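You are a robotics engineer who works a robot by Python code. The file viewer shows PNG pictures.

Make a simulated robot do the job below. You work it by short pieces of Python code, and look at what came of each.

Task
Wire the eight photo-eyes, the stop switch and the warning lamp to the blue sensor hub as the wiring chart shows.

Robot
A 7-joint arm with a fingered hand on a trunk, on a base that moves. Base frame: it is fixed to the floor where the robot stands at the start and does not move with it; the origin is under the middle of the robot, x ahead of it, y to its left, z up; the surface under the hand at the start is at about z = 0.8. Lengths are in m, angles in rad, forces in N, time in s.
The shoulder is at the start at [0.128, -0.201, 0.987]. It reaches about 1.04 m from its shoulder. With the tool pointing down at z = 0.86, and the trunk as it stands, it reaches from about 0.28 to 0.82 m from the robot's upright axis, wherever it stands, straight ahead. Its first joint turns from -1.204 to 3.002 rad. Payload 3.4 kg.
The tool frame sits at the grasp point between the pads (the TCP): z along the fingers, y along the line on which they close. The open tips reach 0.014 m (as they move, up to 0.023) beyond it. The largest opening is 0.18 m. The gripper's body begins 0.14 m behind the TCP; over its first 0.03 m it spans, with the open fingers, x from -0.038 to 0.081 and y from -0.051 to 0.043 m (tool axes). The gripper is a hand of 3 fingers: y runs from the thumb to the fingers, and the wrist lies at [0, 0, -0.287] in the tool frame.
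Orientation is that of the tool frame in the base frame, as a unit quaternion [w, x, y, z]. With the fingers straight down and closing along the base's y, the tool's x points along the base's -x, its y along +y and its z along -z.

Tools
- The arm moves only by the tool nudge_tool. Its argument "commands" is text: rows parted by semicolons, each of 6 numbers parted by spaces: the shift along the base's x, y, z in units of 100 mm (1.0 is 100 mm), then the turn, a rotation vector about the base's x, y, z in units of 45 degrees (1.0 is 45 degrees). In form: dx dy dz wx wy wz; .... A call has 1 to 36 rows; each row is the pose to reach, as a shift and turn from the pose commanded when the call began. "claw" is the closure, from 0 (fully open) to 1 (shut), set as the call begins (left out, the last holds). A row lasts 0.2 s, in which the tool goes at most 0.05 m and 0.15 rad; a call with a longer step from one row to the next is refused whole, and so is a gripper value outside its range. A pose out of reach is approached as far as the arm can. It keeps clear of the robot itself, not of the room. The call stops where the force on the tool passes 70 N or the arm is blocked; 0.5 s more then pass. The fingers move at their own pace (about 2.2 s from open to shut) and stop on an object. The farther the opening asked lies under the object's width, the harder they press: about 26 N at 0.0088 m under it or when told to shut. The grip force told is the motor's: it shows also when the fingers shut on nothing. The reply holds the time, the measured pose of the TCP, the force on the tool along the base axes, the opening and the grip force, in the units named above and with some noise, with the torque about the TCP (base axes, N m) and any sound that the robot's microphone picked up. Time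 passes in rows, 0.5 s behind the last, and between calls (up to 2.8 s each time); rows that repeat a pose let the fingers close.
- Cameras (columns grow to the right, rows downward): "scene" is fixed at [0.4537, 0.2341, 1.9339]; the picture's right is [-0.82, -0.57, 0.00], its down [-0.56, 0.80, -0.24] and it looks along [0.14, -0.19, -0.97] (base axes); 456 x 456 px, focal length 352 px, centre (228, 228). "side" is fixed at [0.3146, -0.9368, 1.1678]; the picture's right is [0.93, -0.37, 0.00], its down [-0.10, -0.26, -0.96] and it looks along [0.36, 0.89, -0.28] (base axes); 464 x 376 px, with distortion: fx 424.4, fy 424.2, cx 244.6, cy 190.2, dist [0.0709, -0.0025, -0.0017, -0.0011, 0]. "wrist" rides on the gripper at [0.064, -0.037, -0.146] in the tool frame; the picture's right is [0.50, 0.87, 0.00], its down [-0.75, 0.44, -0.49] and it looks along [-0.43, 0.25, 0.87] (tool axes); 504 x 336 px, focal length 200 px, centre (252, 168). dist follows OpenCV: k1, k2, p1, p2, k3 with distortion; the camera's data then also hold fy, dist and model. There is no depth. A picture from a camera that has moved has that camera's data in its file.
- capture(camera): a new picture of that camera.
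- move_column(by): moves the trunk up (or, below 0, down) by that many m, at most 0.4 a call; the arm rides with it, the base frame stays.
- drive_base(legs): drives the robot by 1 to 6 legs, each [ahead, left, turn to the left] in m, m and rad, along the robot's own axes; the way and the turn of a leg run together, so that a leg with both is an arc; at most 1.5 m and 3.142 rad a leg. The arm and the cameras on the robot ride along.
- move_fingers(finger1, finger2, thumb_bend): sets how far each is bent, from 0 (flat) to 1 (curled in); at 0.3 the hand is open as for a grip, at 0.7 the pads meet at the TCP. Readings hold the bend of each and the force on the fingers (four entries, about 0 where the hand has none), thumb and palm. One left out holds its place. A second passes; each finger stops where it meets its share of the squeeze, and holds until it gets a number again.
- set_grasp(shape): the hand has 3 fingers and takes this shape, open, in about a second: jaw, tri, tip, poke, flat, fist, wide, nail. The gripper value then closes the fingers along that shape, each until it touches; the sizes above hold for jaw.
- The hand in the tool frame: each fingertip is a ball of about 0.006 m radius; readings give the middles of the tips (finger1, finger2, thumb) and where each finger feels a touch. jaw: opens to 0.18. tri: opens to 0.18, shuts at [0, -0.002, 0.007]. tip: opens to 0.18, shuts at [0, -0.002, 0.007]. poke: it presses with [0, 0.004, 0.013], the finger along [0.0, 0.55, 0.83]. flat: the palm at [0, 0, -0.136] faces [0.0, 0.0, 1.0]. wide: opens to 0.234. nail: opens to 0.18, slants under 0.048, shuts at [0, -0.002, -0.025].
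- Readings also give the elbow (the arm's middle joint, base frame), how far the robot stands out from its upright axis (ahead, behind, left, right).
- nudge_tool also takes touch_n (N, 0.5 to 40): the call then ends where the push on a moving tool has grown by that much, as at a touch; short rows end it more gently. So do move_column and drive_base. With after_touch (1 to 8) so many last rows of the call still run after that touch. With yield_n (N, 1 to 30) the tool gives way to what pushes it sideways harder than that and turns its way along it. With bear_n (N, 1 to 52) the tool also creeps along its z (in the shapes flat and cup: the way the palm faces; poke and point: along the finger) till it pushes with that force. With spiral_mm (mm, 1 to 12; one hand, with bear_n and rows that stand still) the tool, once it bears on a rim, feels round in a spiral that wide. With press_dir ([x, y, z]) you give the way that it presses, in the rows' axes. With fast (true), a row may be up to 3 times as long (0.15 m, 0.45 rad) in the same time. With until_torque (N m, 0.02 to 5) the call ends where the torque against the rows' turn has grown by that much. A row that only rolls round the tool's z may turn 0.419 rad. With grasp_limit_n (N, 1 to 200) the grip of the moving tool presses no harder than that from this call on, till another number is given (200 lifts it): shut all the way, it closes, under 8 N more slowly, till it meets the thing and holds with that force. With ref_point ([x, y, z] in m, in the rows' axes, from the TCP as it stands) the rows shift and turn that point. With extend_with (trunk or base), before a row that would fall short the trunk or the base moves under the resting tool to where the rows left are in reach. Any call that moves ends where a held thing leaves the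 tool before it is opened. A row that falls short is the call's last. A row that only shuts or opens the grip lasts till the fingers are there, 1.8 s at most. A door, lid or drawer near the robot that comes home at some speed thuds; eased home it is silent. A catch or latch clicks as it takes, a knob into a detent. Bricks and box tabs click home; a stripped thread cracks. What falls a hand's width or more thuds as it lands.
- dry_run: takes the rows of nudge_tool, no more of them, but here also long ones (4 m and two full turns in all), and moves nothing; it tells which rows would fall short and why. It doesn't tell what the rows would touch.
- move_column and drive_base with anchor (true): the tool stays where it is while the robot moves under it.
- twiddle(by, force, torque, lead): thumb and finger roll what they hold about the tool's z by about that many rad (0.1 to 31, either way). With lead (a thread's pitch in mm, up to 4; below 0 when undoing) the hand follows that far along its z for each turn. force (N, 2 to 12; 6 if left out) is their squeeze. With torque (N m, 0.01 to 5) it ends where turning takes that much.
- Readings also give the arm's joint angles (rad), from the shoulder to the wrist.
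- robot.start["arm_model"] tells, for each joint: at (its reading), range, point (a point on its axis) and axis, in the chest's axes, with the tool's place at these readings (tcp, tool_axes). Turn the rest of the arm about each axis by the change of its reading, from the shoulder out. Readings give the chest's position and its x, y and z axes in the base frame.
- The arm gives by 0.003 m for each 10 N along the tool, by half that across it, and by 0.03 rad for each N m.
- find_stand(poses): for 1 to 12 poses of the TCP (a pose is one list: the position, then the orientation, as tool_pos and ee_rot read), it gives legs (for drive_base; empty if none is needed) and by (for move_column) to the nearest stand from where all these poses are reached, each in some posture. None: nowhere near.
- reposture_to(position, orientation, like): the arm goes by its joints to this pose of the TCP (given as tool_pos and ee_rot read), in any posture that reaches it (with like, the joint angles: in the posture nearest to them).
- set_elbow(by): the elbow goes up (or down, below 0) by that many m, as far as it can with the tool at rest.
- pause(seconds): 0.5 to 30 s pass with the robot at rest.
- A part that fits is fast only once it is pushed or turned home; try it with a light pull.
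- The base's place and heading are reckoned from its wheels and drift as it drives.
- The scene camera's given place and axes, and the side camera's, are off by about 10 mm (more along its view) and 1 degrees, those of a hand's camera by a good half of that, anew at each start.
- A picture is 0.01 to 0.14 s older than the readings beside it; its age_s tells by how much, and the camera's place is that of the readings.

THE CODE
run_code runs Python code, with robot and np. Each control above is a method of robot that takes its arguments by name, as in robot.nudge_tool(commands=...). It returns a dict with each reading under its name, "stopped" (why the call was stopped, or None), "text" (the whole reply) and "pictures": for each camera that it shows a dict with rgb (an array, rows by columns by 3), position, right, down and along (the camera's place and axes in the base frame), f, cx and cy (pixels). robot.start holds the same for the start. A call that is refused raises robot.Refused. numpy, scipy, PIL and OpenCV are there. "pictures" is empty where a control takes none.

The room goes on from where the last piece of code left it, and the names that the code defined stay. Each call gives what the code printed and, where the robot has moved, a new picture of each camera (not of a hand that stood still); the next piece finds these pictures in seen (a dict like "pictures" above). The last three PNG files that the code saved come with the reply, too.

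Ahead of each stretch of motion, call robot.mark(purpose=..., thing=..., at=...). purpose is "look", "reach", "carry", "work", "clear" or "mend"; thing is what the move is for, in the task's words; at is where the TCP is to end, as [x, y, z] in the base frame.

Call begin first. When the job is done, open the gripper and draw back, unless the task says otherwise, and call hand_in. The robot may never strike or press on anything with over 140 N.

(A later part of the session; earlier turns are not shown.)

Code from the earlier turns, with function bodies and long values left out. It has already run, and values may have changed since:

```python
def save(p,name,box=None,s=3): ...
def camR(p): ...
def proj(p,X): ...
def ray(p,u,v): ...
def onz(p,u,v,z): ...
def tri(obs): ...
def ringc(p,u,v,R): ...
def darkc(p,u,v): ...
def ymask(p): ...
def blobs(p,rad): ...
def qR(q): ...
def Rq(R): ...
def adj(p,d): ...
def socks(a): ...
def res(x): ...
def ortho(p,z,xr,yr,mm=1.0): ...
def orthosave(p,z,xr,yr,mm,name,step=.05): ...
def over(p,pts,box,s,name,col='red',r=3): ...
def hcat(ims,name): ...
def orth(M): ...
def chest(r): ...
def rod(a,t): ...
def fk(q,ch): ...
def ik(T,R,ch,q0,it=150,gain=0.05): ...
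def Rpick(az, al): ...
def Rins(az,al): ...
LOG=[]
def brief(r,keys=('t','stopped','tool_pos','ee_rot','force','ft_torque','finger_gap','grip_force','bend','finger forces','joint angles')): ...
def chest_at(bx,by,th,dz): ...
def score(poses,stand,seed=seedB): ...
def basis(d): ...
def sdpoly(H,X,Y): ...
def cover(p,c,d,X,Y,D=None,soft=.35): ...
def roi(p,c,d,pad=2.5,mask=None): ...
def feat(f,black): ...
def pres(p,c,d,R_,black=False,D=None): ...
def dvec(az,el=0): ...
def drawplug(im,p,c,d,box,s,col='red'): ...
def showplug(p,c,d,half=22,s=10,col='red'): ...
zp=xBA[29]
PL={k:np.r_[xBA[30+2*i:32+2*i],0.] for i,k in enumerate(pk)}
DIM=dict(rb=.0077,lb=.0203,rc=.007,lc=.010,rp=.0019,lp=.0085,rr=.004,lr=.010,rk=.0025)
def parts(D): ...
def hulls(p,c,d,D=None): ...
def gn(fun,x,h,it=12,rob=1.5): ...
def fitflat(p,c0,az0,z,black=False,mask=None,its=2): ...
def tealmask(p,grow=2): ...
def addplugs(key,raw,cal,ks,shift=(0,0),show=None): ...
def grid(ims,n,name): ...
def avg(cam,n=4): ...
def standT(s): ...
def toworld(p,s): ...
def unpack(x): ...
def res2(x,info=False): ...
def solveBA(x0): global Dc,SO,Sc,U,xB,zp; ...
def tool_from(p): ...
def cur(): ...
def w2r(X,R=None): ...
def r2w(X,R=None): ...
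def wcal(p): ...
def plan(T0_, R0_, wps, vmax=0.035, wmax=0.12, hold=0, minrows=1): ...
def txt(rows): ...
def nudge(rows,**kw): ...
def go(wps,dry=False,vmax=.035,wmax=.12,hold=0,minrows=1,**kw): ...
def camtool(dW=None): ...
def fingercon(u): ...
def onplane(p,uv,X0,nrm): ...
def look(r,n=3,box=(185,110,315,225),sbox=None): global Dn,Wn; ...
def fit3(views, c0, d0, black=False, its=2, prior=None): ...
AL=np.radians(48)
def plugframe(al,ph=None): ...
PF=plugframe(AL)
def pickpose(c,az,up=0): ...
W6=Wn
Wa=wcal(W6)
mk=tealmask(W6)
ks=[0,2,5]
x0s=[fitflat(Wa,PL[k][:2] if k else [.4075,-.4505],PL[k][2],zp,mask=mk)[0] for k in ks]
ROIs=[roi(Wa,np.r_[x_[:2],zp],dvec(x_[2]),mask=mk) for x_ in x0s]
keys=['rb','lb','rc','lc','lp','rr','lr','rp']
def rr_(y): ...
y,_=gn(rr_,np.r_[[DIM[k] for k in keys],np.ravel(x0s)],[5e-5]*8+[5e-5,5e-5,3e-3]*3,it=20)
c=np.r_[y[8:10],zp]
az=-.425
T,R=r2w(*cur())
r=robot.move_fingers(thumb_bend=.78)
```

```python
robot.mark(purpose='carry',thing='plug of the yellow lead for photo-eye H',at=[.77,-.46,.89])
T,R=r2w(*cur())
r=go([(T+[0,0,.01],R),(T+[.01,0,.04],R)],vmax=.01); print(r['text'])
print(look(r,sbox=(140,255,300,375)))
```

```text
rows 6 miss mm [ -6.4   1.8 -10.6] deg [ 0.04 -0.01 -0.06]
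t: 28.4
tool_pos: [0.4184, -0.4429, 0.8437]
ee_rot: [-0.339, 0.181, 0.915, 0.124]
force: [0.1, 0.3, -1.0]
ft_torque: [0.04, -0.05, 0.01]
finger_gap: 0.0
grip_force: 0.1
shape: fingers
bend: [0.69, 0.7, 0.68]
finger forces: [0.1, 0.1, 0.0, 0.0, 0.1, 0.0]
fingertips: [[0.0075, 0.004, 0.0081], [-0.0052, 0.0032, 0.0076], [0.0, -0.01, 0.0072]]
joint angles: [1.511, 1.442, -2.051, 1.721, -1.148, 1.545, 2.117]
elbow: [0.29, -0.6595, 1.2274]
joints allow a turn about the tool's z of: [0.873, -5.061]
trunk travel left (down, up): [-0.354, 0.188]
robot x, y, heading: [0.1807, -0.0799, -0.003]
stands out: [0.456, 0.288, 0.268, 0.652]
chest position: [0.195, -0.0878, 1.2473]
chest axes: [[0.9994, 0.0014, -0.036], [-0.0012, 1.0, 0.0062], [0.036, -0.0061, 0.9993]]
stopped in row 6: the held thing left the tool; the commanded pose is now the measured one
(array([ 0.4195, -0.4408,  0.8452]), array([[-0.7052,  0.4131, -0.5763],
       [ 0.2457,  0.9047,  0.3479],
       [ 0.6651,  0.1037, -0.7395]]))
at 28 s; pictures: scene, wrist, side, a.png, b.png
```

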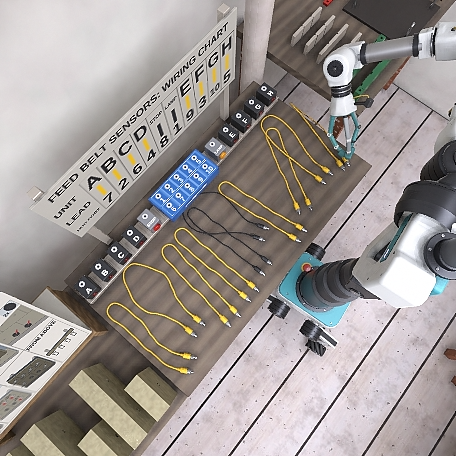

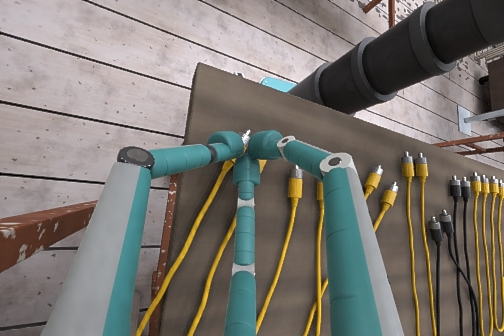

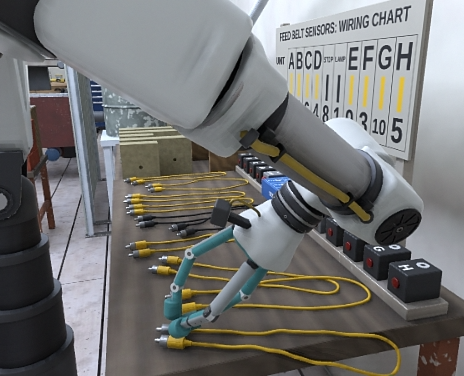

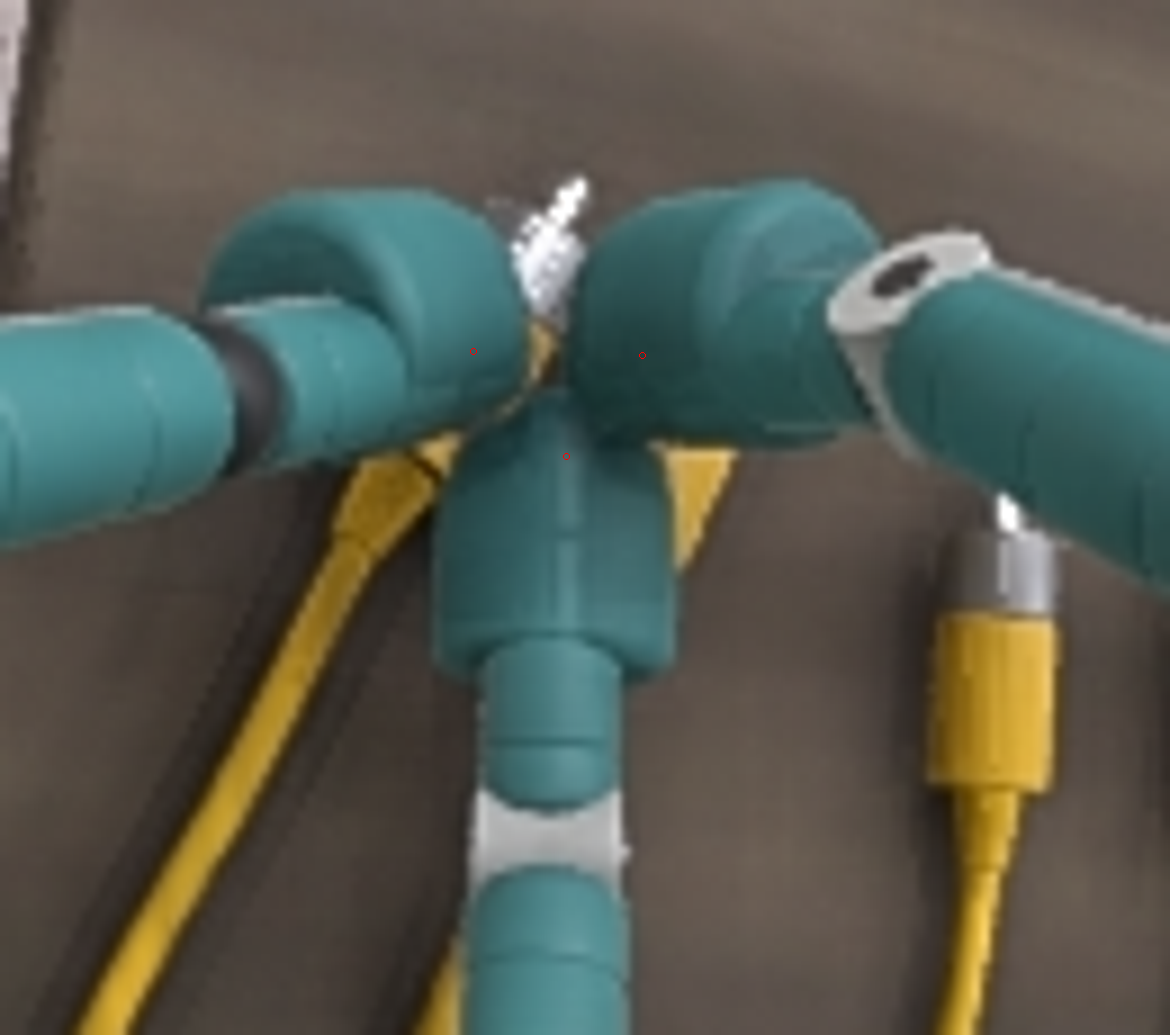

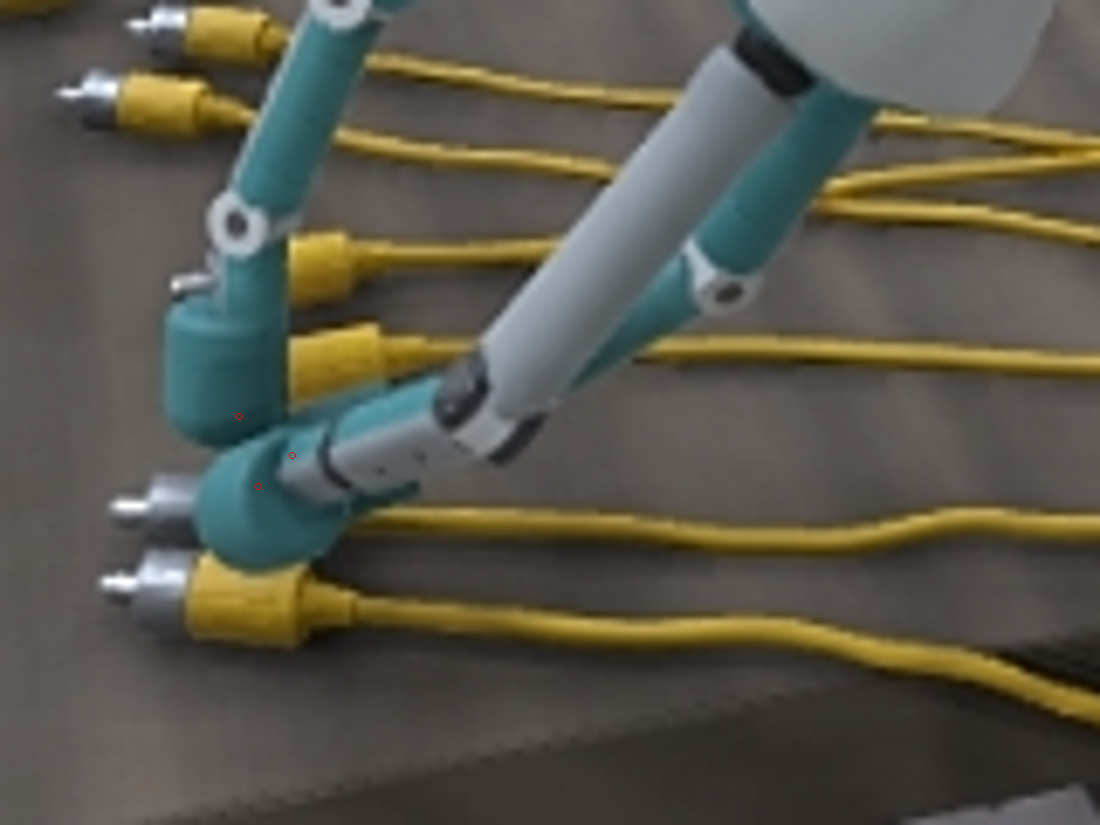

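```python
robot.mark(purpose='mend',thing='plug of the yellow lead for photo-eye H',at=[.415,-.44,.8165])
r=robot.move_fingers(finger1=.70,finger2=.70,thumb_bend=.605); LOG.append(r); brief(r)
Wn,_=avg('wrist',3); Wa=wcal(Wn); Dn,_=avg('side',3)
x1,e=fitflat(adj(Dn,U['D']),[.407,-.443],-.6,zp,mask=tealmask(Dn),its=3); print(x1,e)
x_,e=fitflat(Wa,x1[:2],x1[2],zp,mask=tealmask(Wn),its=3); print(x_,e)
hcat([showplug(Wa,np.r_[x_[:2],zp],dvec(x_[2]),40,8),showplug(adj(Dn,U['D']),np.r_[x_[:2],zp],dvec(x_[2]),40,8)],'a.png')
```

```text
t=29.3; stopped=None; tool_pos=[0.4182, -0.4428, 0.8434]; ee_rot=[-0.339, 0.181, 0.915, 0.124]; force=[0.1, -1.0, 0.1]; ft_torque=[0.0, -0.06, -0.02]; finger_gap=0.0177; grip_force=0.1; bend=[0.69, 0.7, 0.6]; finger forces=[0.0, 0.1, 0.0, 0.1, 0.0, 0.0]; joint angles=[1.511, 1.442, -2.051, 1.721, -1.15, 1.543, 2.117]
[ 0.4116 -0.4375 -0.5548] 1.0153300053332248
[ 0.4092 -0.4383 -0.5249] 0.8237421682680247
at 29 s; pictures: scene, wrist, side, a.png
```

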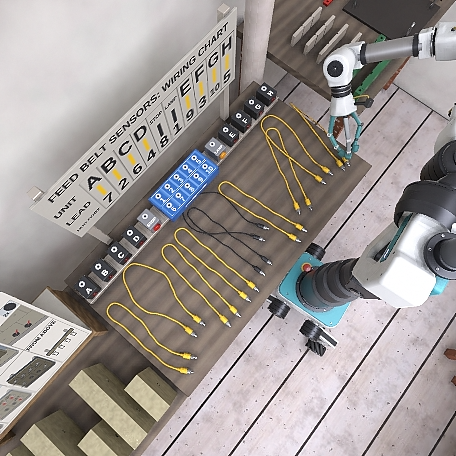

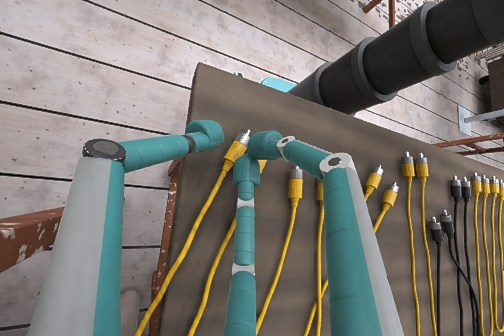

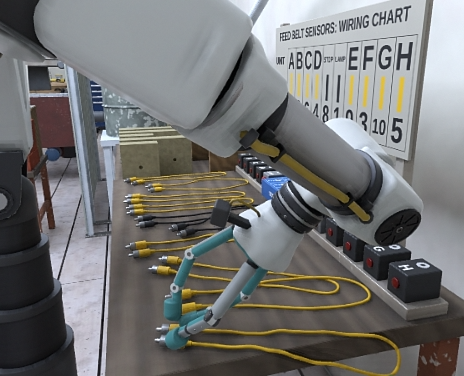

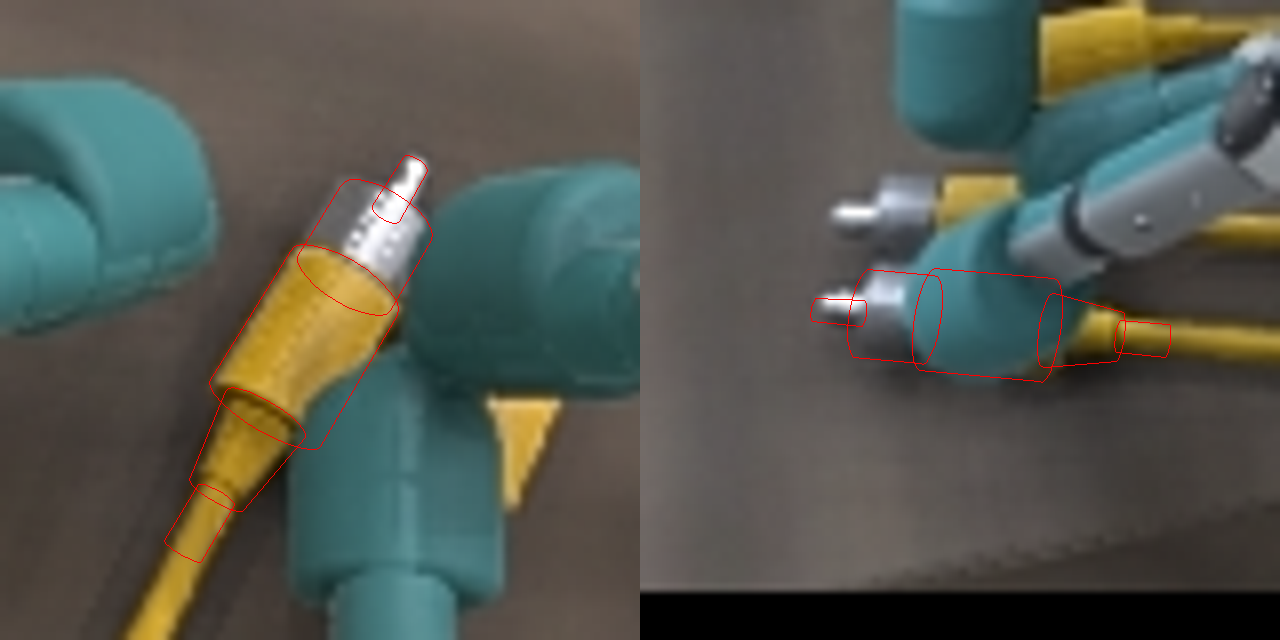

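```python
c=np.r_[x_[:2],zp]; az=-.53
CG=np.array([0,-.0114,.0075])+PF[:,2]*.0003+PF[:,1]*.0008
print(pickpose(c,az)[0])
r=go([pickpose(c,az,.016),pickpose(c,az,0)],vmax=.007,wmax=.06,grasp_limit_n=4); brief(r); print(r.get('touch'),r2w(*cur())[0])
r=robot.move_fingers(thumb_bend=.70); LOG.append(r); print(r['text'])
print(look(r))
```

```text
[ 0.4192 -0.4317  0.8161]
rows 7 miss mm [ 1.3 -0.9  0. ] deg [0.03 0.16 0.18]
t=31.1; stopped=None; tool_pos=[0.418, -0.433, 0.8163]; ee_rot=[-0.335, 0.226, 0.904, 0.142]; force=[0.0, -0.7, 0.6]; ft_torque=[-0.06, -0.02, 0.0]; finger_gap=0.0177; grip_force=0.0; bend=[0.69, 0.7, 0.6]; finger forces=[0.0, 0.0, 0.1, 0.0, 0.0, 0.0]; joint angles=[1.447, 1.433, -2.07, 1.696, -1.108, 1.438, 2.136]
None [ 0.4206 -0.4325  0.8161]
t: 32.2
tool_pos: [0.4182, -0.4346, 0.8159]
ee_rot: [-0.335, 0.227, 0.903, 0.14]
force: [0.3, -2.2, 3.0]
mean force: [-0.52, -0.59, 1.81]
ft_torque: [-0.03, 0.05, 0.01]
finger_gap: 0.0158
grip_force: 1.6
shape: fingers
bend: [0.69, 0.7, 0.63]
finger forces: [0.1, 0.0, 0.1, 0.1, 3.3, 0.0]
fingertips: [[0.0069, 0.0033, 0.007], [-0.0052, 0.0032, 0.0076], [-0.0002, -0.0259, 0.0093]]
touch: [-, -, [-0.0042, -0.0278, 0.0162]]
joint angles: [1.449, 1.431, -2.07, 1.695, -1.108, 1.442, 2.14]
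elbow: [0.2927, -0.6592, 1.2192]
trunk travel left (down, up): [-0.354, 0.188]
robot x, y, heading: [0.1807, -0.0799, -0.003]
stands out: [0.447, 0.288, 0.268, 0.651]
chest position: [0.1948, -0.0877, 1.2474]
chest axes: [[0.9994, 0.0014, -0.0357], [-0.0012, 1.0, 0.0061], [0.0357, -0.0061, 0.9993]]
(array([ 0.4207, -0.4324,  0.8167]), array([[-0.6751,  0.4992, -0.5432],
       [ 0.3119,  0.8604,  0.4031],
       [ 0.6686,  0.1027, -0.7365]]))
at 32 s; pictures: scene, wrist, side, a.png
```

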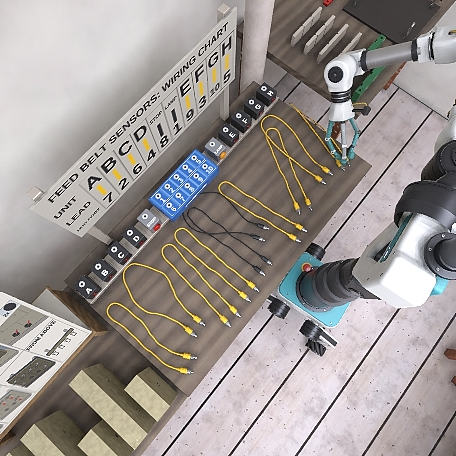

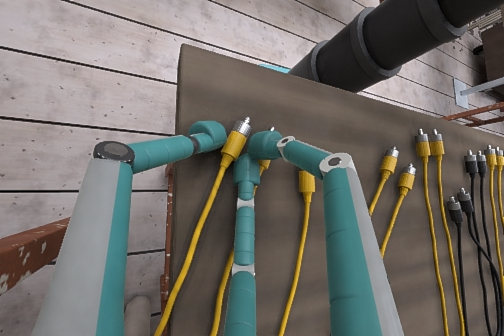

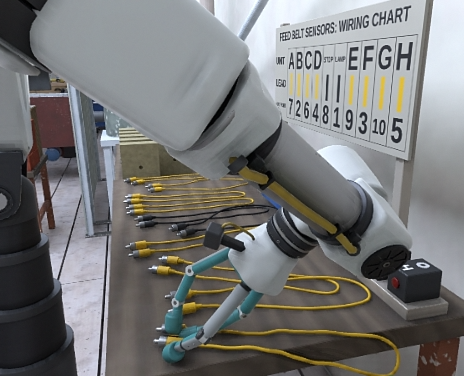

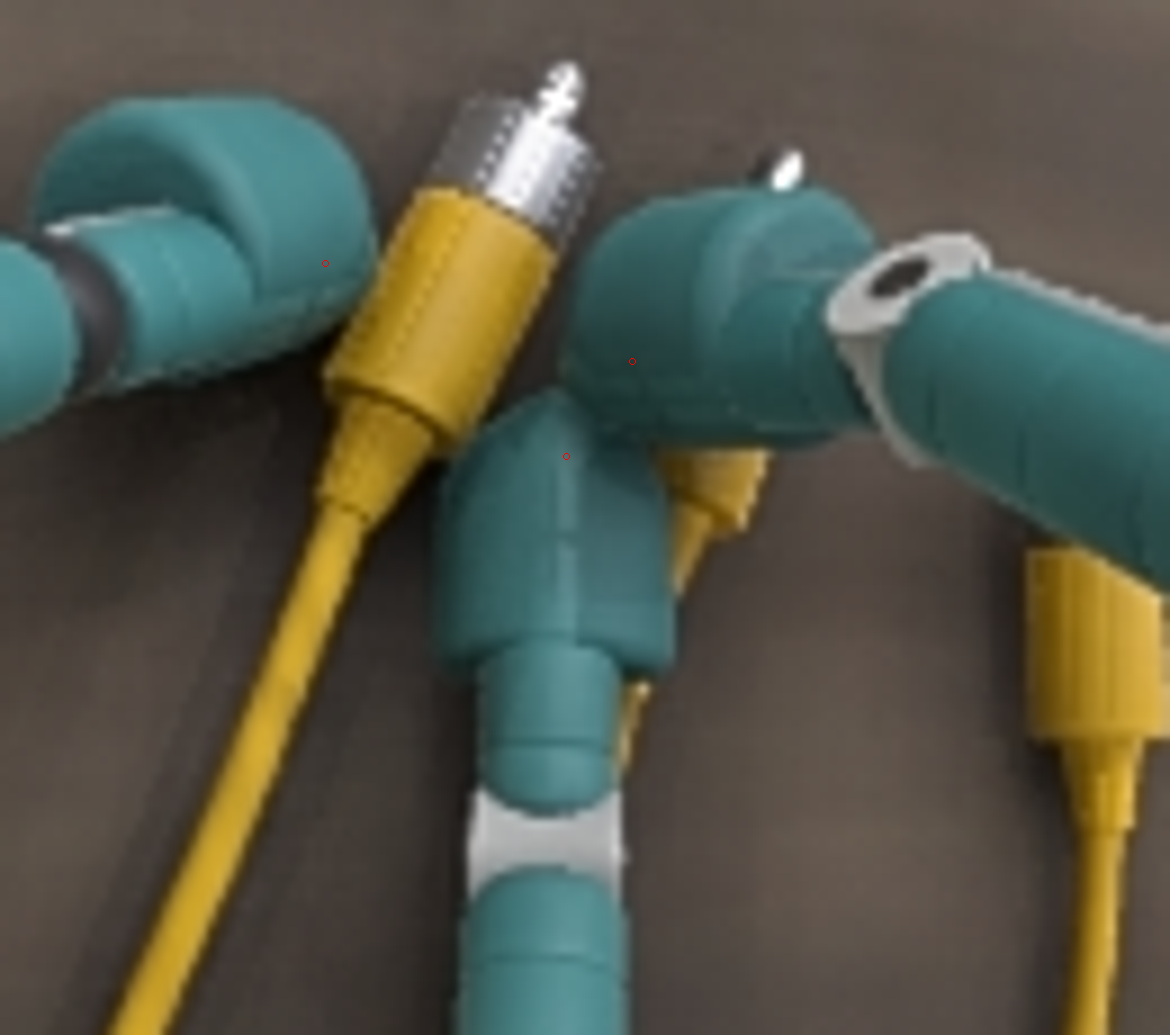

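```python
r=nudge(np.repeat([[0,0,.0009,0,0,0]],5,0)); print(r['text'])
print(look(r))
```

```text
t: 33.3
tool_pos: [0.4179, -0.4336, 0.817]
ee_rot: [-0.334, 0.225, 0.905, 0.14]
force: [-0.9, -0.3, 0.7]
mean force: [-0.04, -0.69, 1.45]
ft_torque: [-0.01, 0.07, 0.0]
finger_gap: 0.0152
grip_force: 0.4
shape: fingers
bend: [0.69, 0.7, 0.63]
finger forces: [0.1, 0.1, 0.0, 0.0, 1.3, 0.1]
fingertips: [[0.0069, 0.0033, 0.007], [-0.0052, 0.0032, 0.0076], [-0.0002, -0.0259, 0.0093]]
touch: [-, -, [-0.0039, -0.0277, 0.0168]]
joint angles: [1.449, 1.433, -2.068, 1.696, -1.108, 1.44, 2.14]
elbow: [0.2897, -0.6576, 1.2203]
joints allow a turn about the tool's z of: [0.873, -5.061]
trunk travel left (down, up): [-0.354, 0.188]
robot x, y, heading: [0.1807, -0.0799, -0.003]
stands out: [0.447, 0.288, 0.268, 0.651]
chest position: [0.1949, -0.0877, 1.2473]
chest axes: [[0.9994, 0.0015, -0.0359], [-0.0012, 1.0, 0.0062], [0.0359, -0.0061, 0.9993]]
(array([ 0.4207, -0.4319,  0.8167]), array([[-0.6763,  0.499 , -0.5419],
       [ 0.3111,  0.8603,  0.4039],
       [ 0.6677,  0.1046, -0.737 ]]))
at 33 s; pictures: scene, wrist, side, a.png
```

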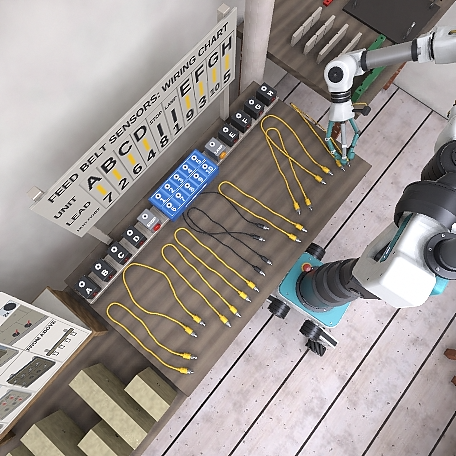

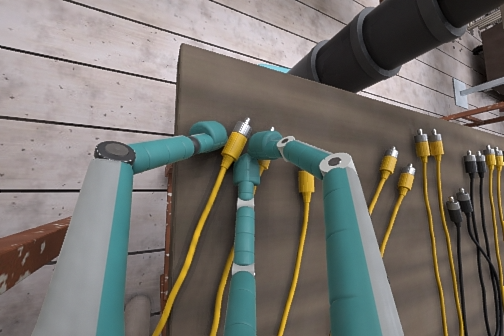

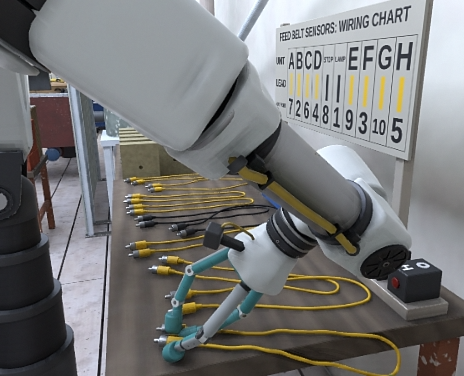

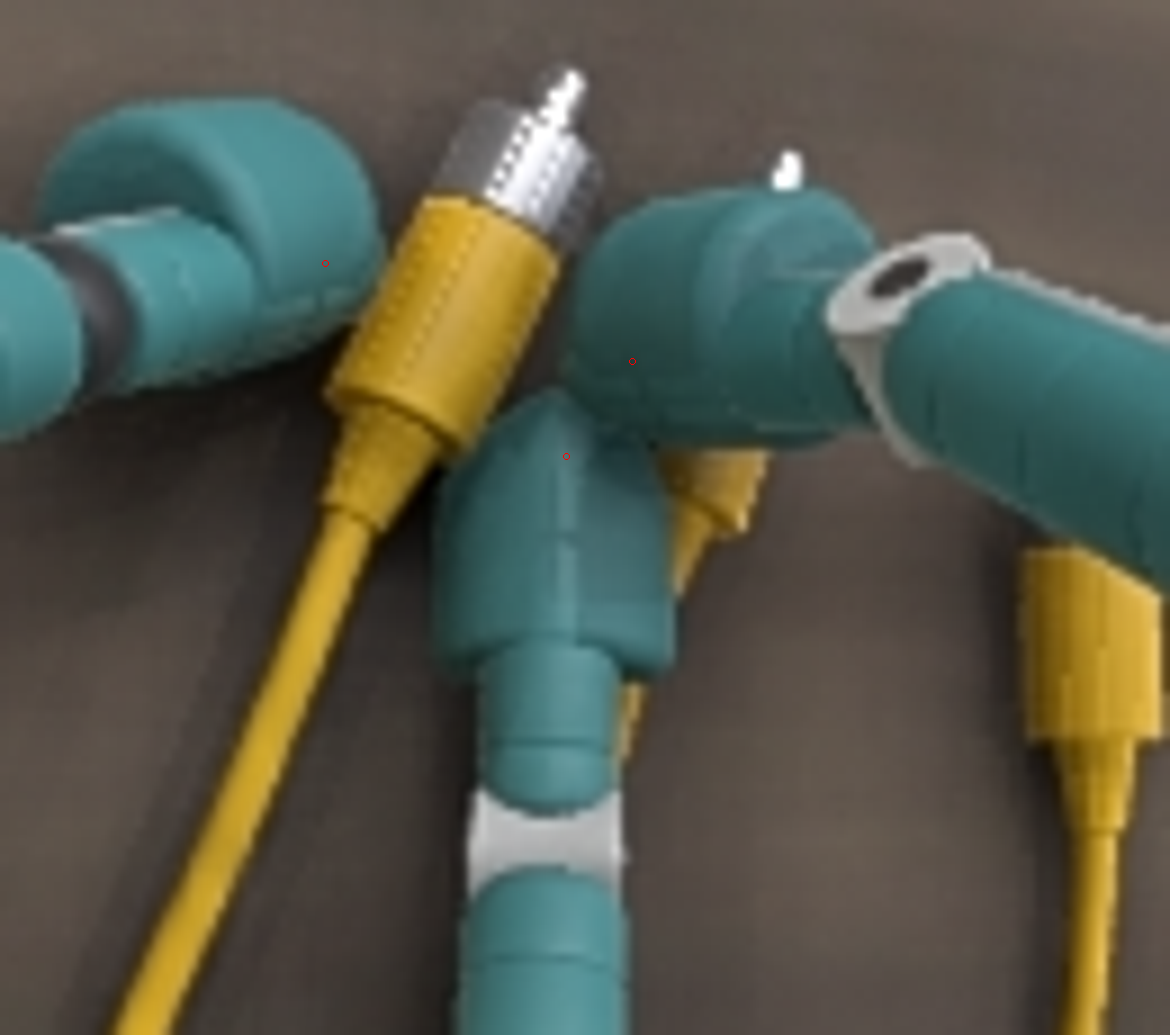

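```python
r=robot.move_fingers(thumb_bend=.70); LOG.append(r); print(r['text'])
print(look(r))
```

```text
t: 34.2
tool_pos: [0.4178, -0.4339, 0.8175]
ee_rot: [-0.335, 0.226, 0.904, 0.14]
force: [-0.3, -2.0, 2.8]
mean force: [-0.01, -1.0, 1.92]
ft_torque: [-0.06, 0.07, -0.01]
finger_gap: 0.0139
grip_force: 1.4
shape: fingers
bend: [0.69, 0.7, 0.64]
finger forces: [0.0, 0.1, 0.0, 0.0, 2.7, 0.0]
fingertips: [[0.0069, 0.0033, 0.007], [-0.0052, 0.0032, 0.0076], [0.0, -0.0245, 0.0103]]
touch: [-, -, [-0.0042, -0.0266, 0.0171]]
joint angles: [1.449, 1.433, -2.068, 1.696, -1.11, 1.442, 2.142]
elbow: [0.2897, -0.6576, 1.2203]
trunk travel left (down, up): [-0.354, 0.188]
robot x, y, heading: [0.1807, -0.0799, -0.003]
stands out: [0.447, 0.288, 0.268, 0.651]
chest position: [0.1948, -0.0877, 1.2473]
chest axes: [[0.9994, 0.0014, -0.0358], [-0.0012, 1.0, 0.0061], [0.0358, -0.0061, 0.9993]]
(array([ 0.4205, -0.4321,  0.8172]), array([[-0.6754,  0.4992, -0.5428],
       [ 0.3117,  0.8603,  0.4033],
       [ 0.6683,  0.1032, -0.7367]]))
at 34 s; pictures: scene, wrist, side, a.png
```

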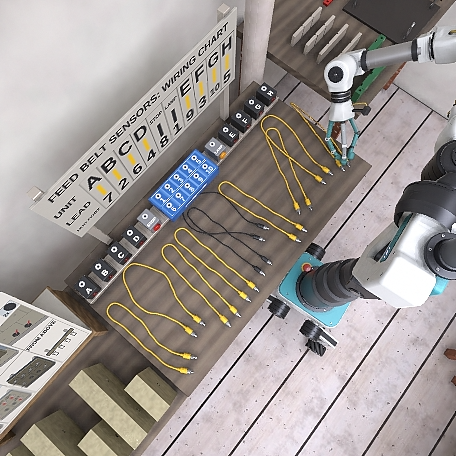

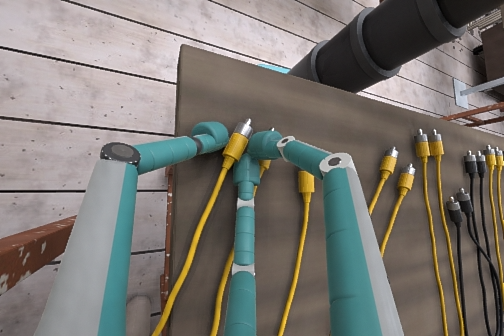

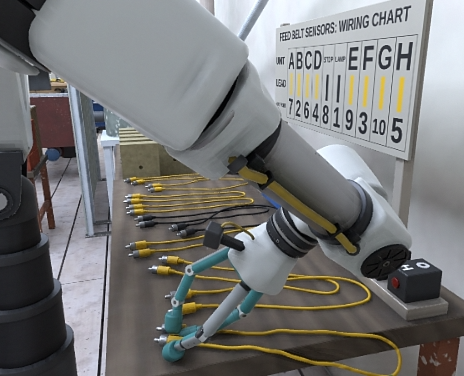

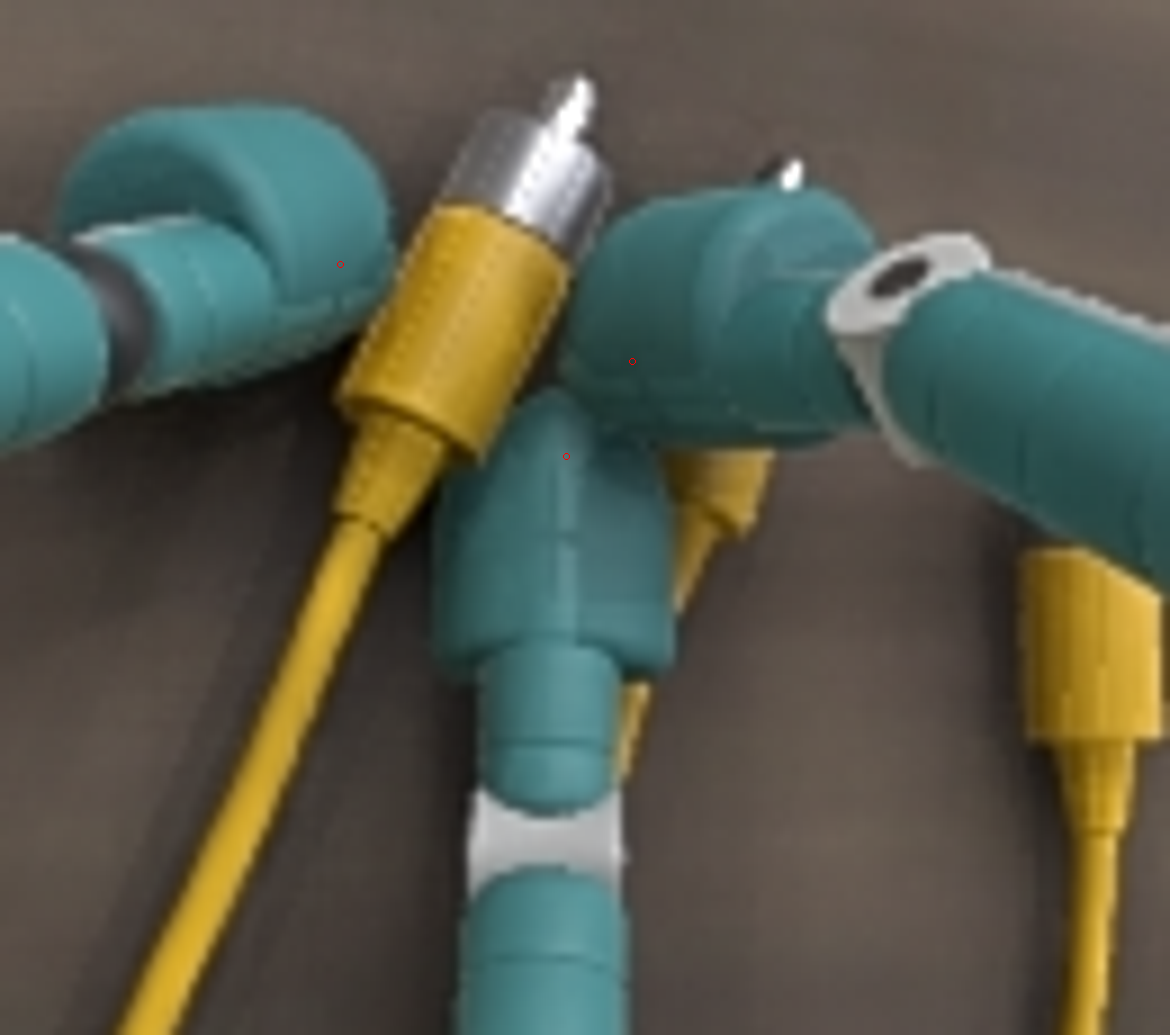

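```python
r=robot.move_fingers(thumb_bend=.612); LOG.append(r); brief(r,('t','force','bend','finger forces','fingertips','touch'))
r=robot.move_fingers(thumb_bend=.70); LOG.append(r); brief(r,('t','force','bend','finger forces','fingertips','touch','grip_force'))
print(look(r))
```

```text
t=35.3; force=[1.1, 0.4, 4.3]; bend=[0.69, 0.7, 0.62]; finger forces=[0.0, 0.1, 0.1, 0.1, 3.6, 0.0]; fingertips=[[0.0069, 0.0033, 0.007], [-0.0052, 0.0032, 0.0076], [-0.0002, -0.03, 0.0084]]; touch=[None, None, [-0.0037, -0.0323, 0.0162]]
t=36.2; force=[-1.0, -1.3, 3.2]; bend=[0.69, 0.7, 0.62]; finger forces=[0.0, 0.0, 0.0, 0.0, 3.5, 0.0]; fingertips=[[0.0069, 0.0033, 0.007], [-0.0052, 0.0032, 0.0076], [0.0004, -0.0293, 0.0092]]; touch=[None, None, [-0.0045, -0.0316, 0.0156]]; grip_force=2.2
(array([ 0.4194, -0.4328,  0.8182]), array([[-0.6739,  0.5002, -0.5438],
       [ 0.3134,  0.86  ,  0.4027],
       [ 0.6691,  0.1009, -0.7363]]))
at 36 s; pictures: scene, wrist, side, a.png
```

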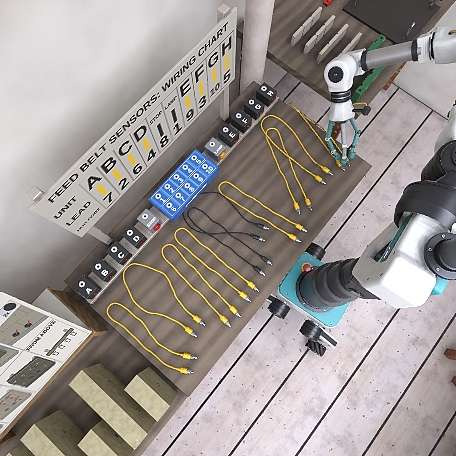

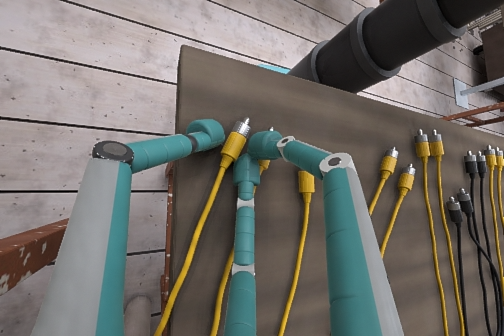

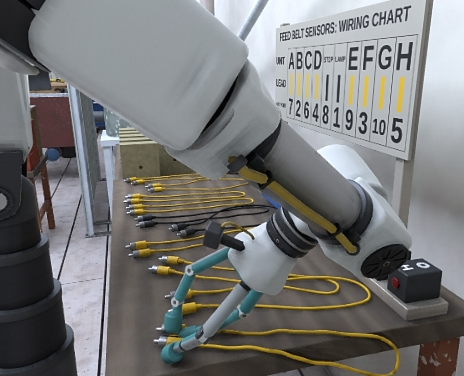

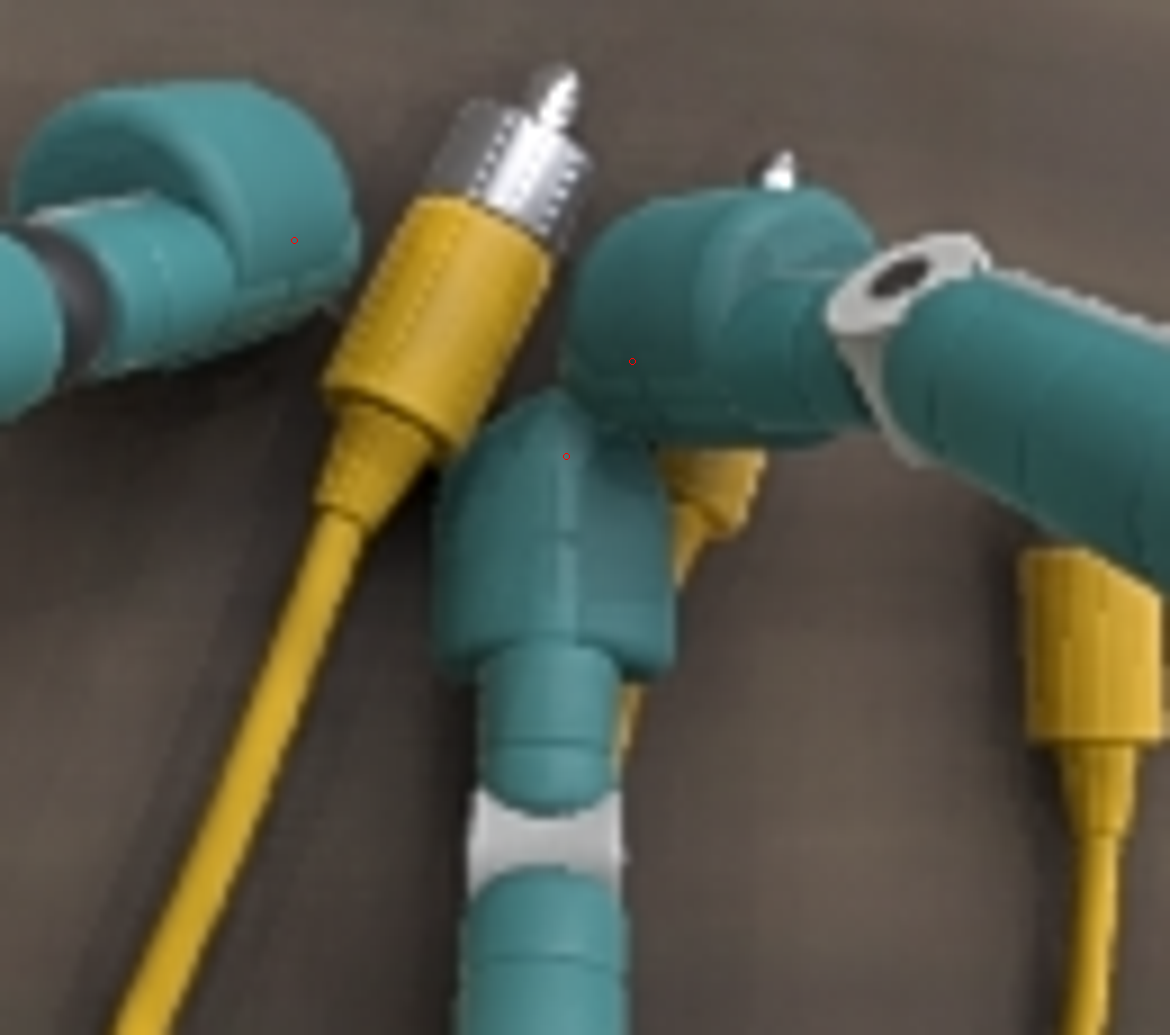

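```python
T,R=r2w(*cur()); f2=np.array([-.0052,.0032,.0076]); X2=T+R@f2; X2[2]=.8083
PH=np.radians(.5); PF=plugframe(AL); Rn=Rpick(-.53,AL)
r=go([(X2-Rn@f2,Rn)],wmax=.04); brief(r,('t','force','bend','finger forces','fingertips','touch'))
T,R=r2w(*cur()); print([(T+R@np.array(t))[2].round(4) for t in r['fingertips']])
r=robot.move_fingers(thumb_bend=.70); LOG.append(r); brief(r,('t','force','bend','finger forces','fingertips','touch','grip_force'))
T,R=look(r); print([(T+R@np.array(t))[2].round(4) for t in r['fingertips']])
```

```text
rows 4 miss mm [ 0.5  1.  -1.4] deg [-0.16 -0.56 -0.01]
t=37.6; force=[1.1, 0.5, 1.9]; bend=[0.69, 0.7, 0.63]; finger forces=[0.1, 1.8, 0.1, 0.1, 0.0, 0.0]; fingertips=[[0.0069, 0.0033, 0.007], [-0.0052, 0.0032, 0.0076], [-0.0002, -0.0259, 0.0093]]; touch=[None, [-0.0128, 0.0036, 0.0083], None]
[np.float64(0.8154), np.float64(0.8069), np.float64(0.8086)]
t=38.9; force=[0.2, 0.0, 2.9]; bend=[0.69, 0.7, 0.66]; finger forces=[0.0, 4.8, 0.0, 0.1, 2.4, 0.0]; fingertips=[[0.0069, 0.0033, 0.007], [-0.0048, 0.0041, 0.0077], [0.0002, -0.0199, 0.0089]]; touch=[None, [-0.0103, 0.003, 0.0073], [-0.0006, -0.0152, 0.0098]]; grip_force=3.7
[np.float64(0.8157), np.float64(0.8074), np.float64(0.8096)]
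at 39 s; pictures: scene, wrist, side, a.png
```

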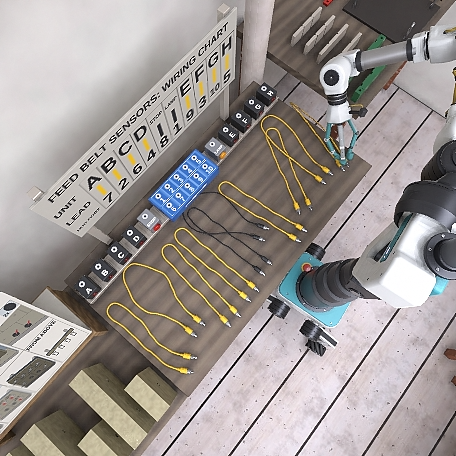

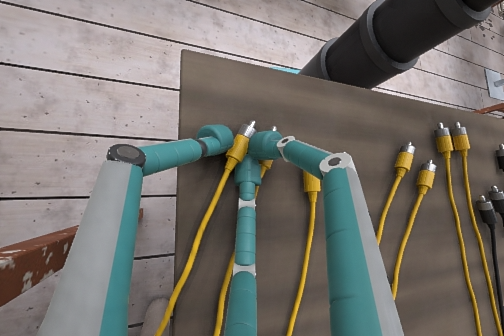

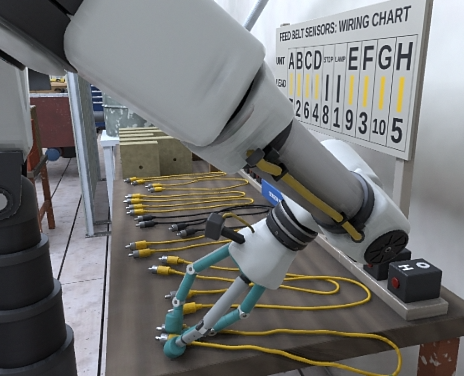

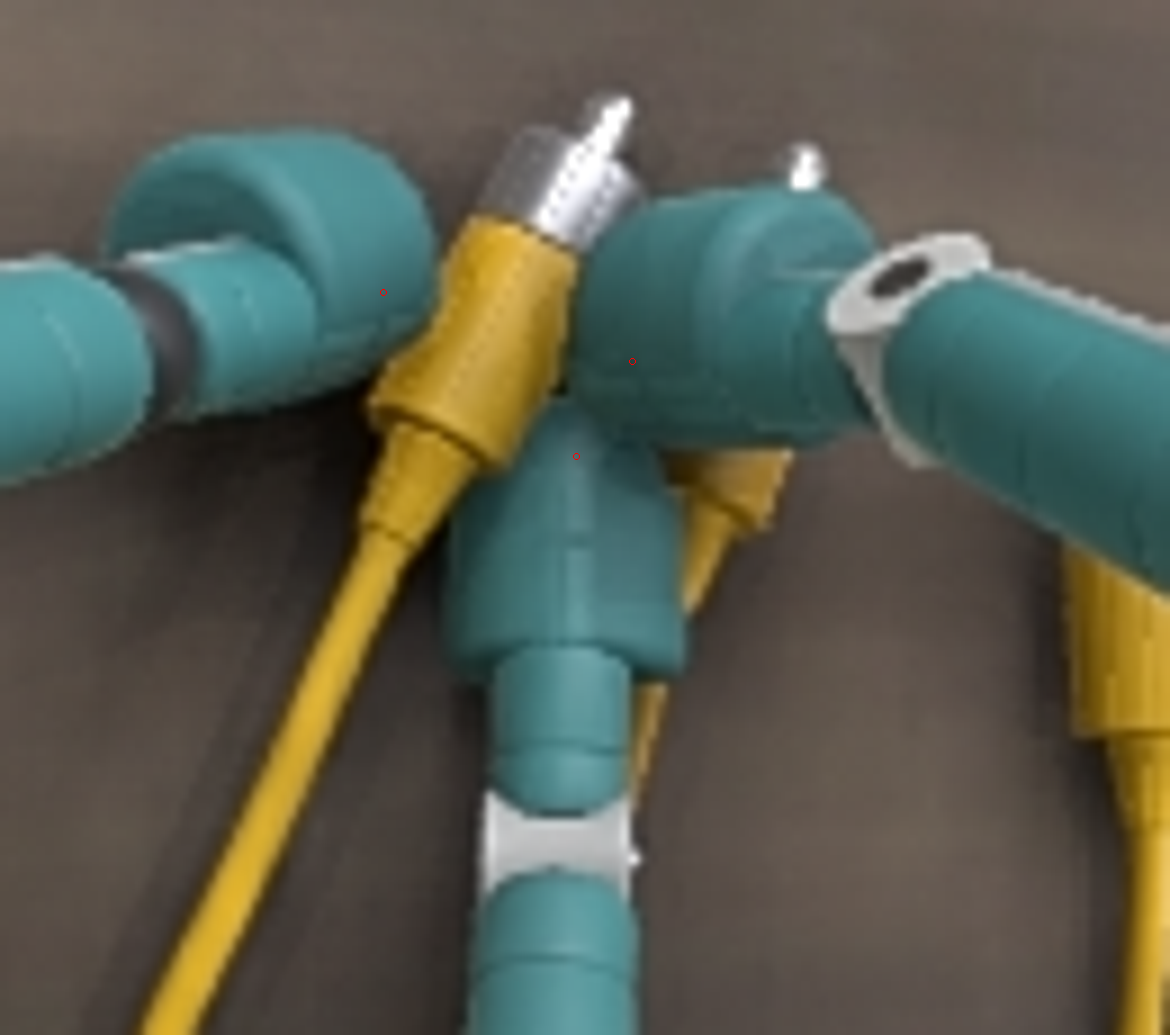

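```python
FK=('t','stopped','force','bend','finger forces','fingertips','touch','grip_force')
robot.mark(purpose='carry',thing='plug of the yellow lead for photo-eye H',at=[.77,-.46,.89])
rows=np.zeros((4,6)); rows[:,2]=[.003,.007,.012,.016]
r=nudge(rows); brief(r,FK)
T,R=look(r,sbox=(140,275,280,375)); Wl1=Wn
```

```text
t=40.3; stopped=None; force=[-0.6, -0.1, -0.2]; bend=[0.7, 0.69, 0.66]; finger forces=[0.2, 1.7, 0.0, 0.0, 1.7, 0.1]; fingertips=[[0.0068, 0.0037, 0.0067], [-0.0065, 0.0051, 0.0077], [0.0, -0.0191, 0.0101]]; touch=[None, [-0.0064, 0.0006, 0.008], [-0.001, -0.014, 0.0098]]; grip_force=2.4
at 40 s; pictures: scene, wrist, side, a.png, b.png
```

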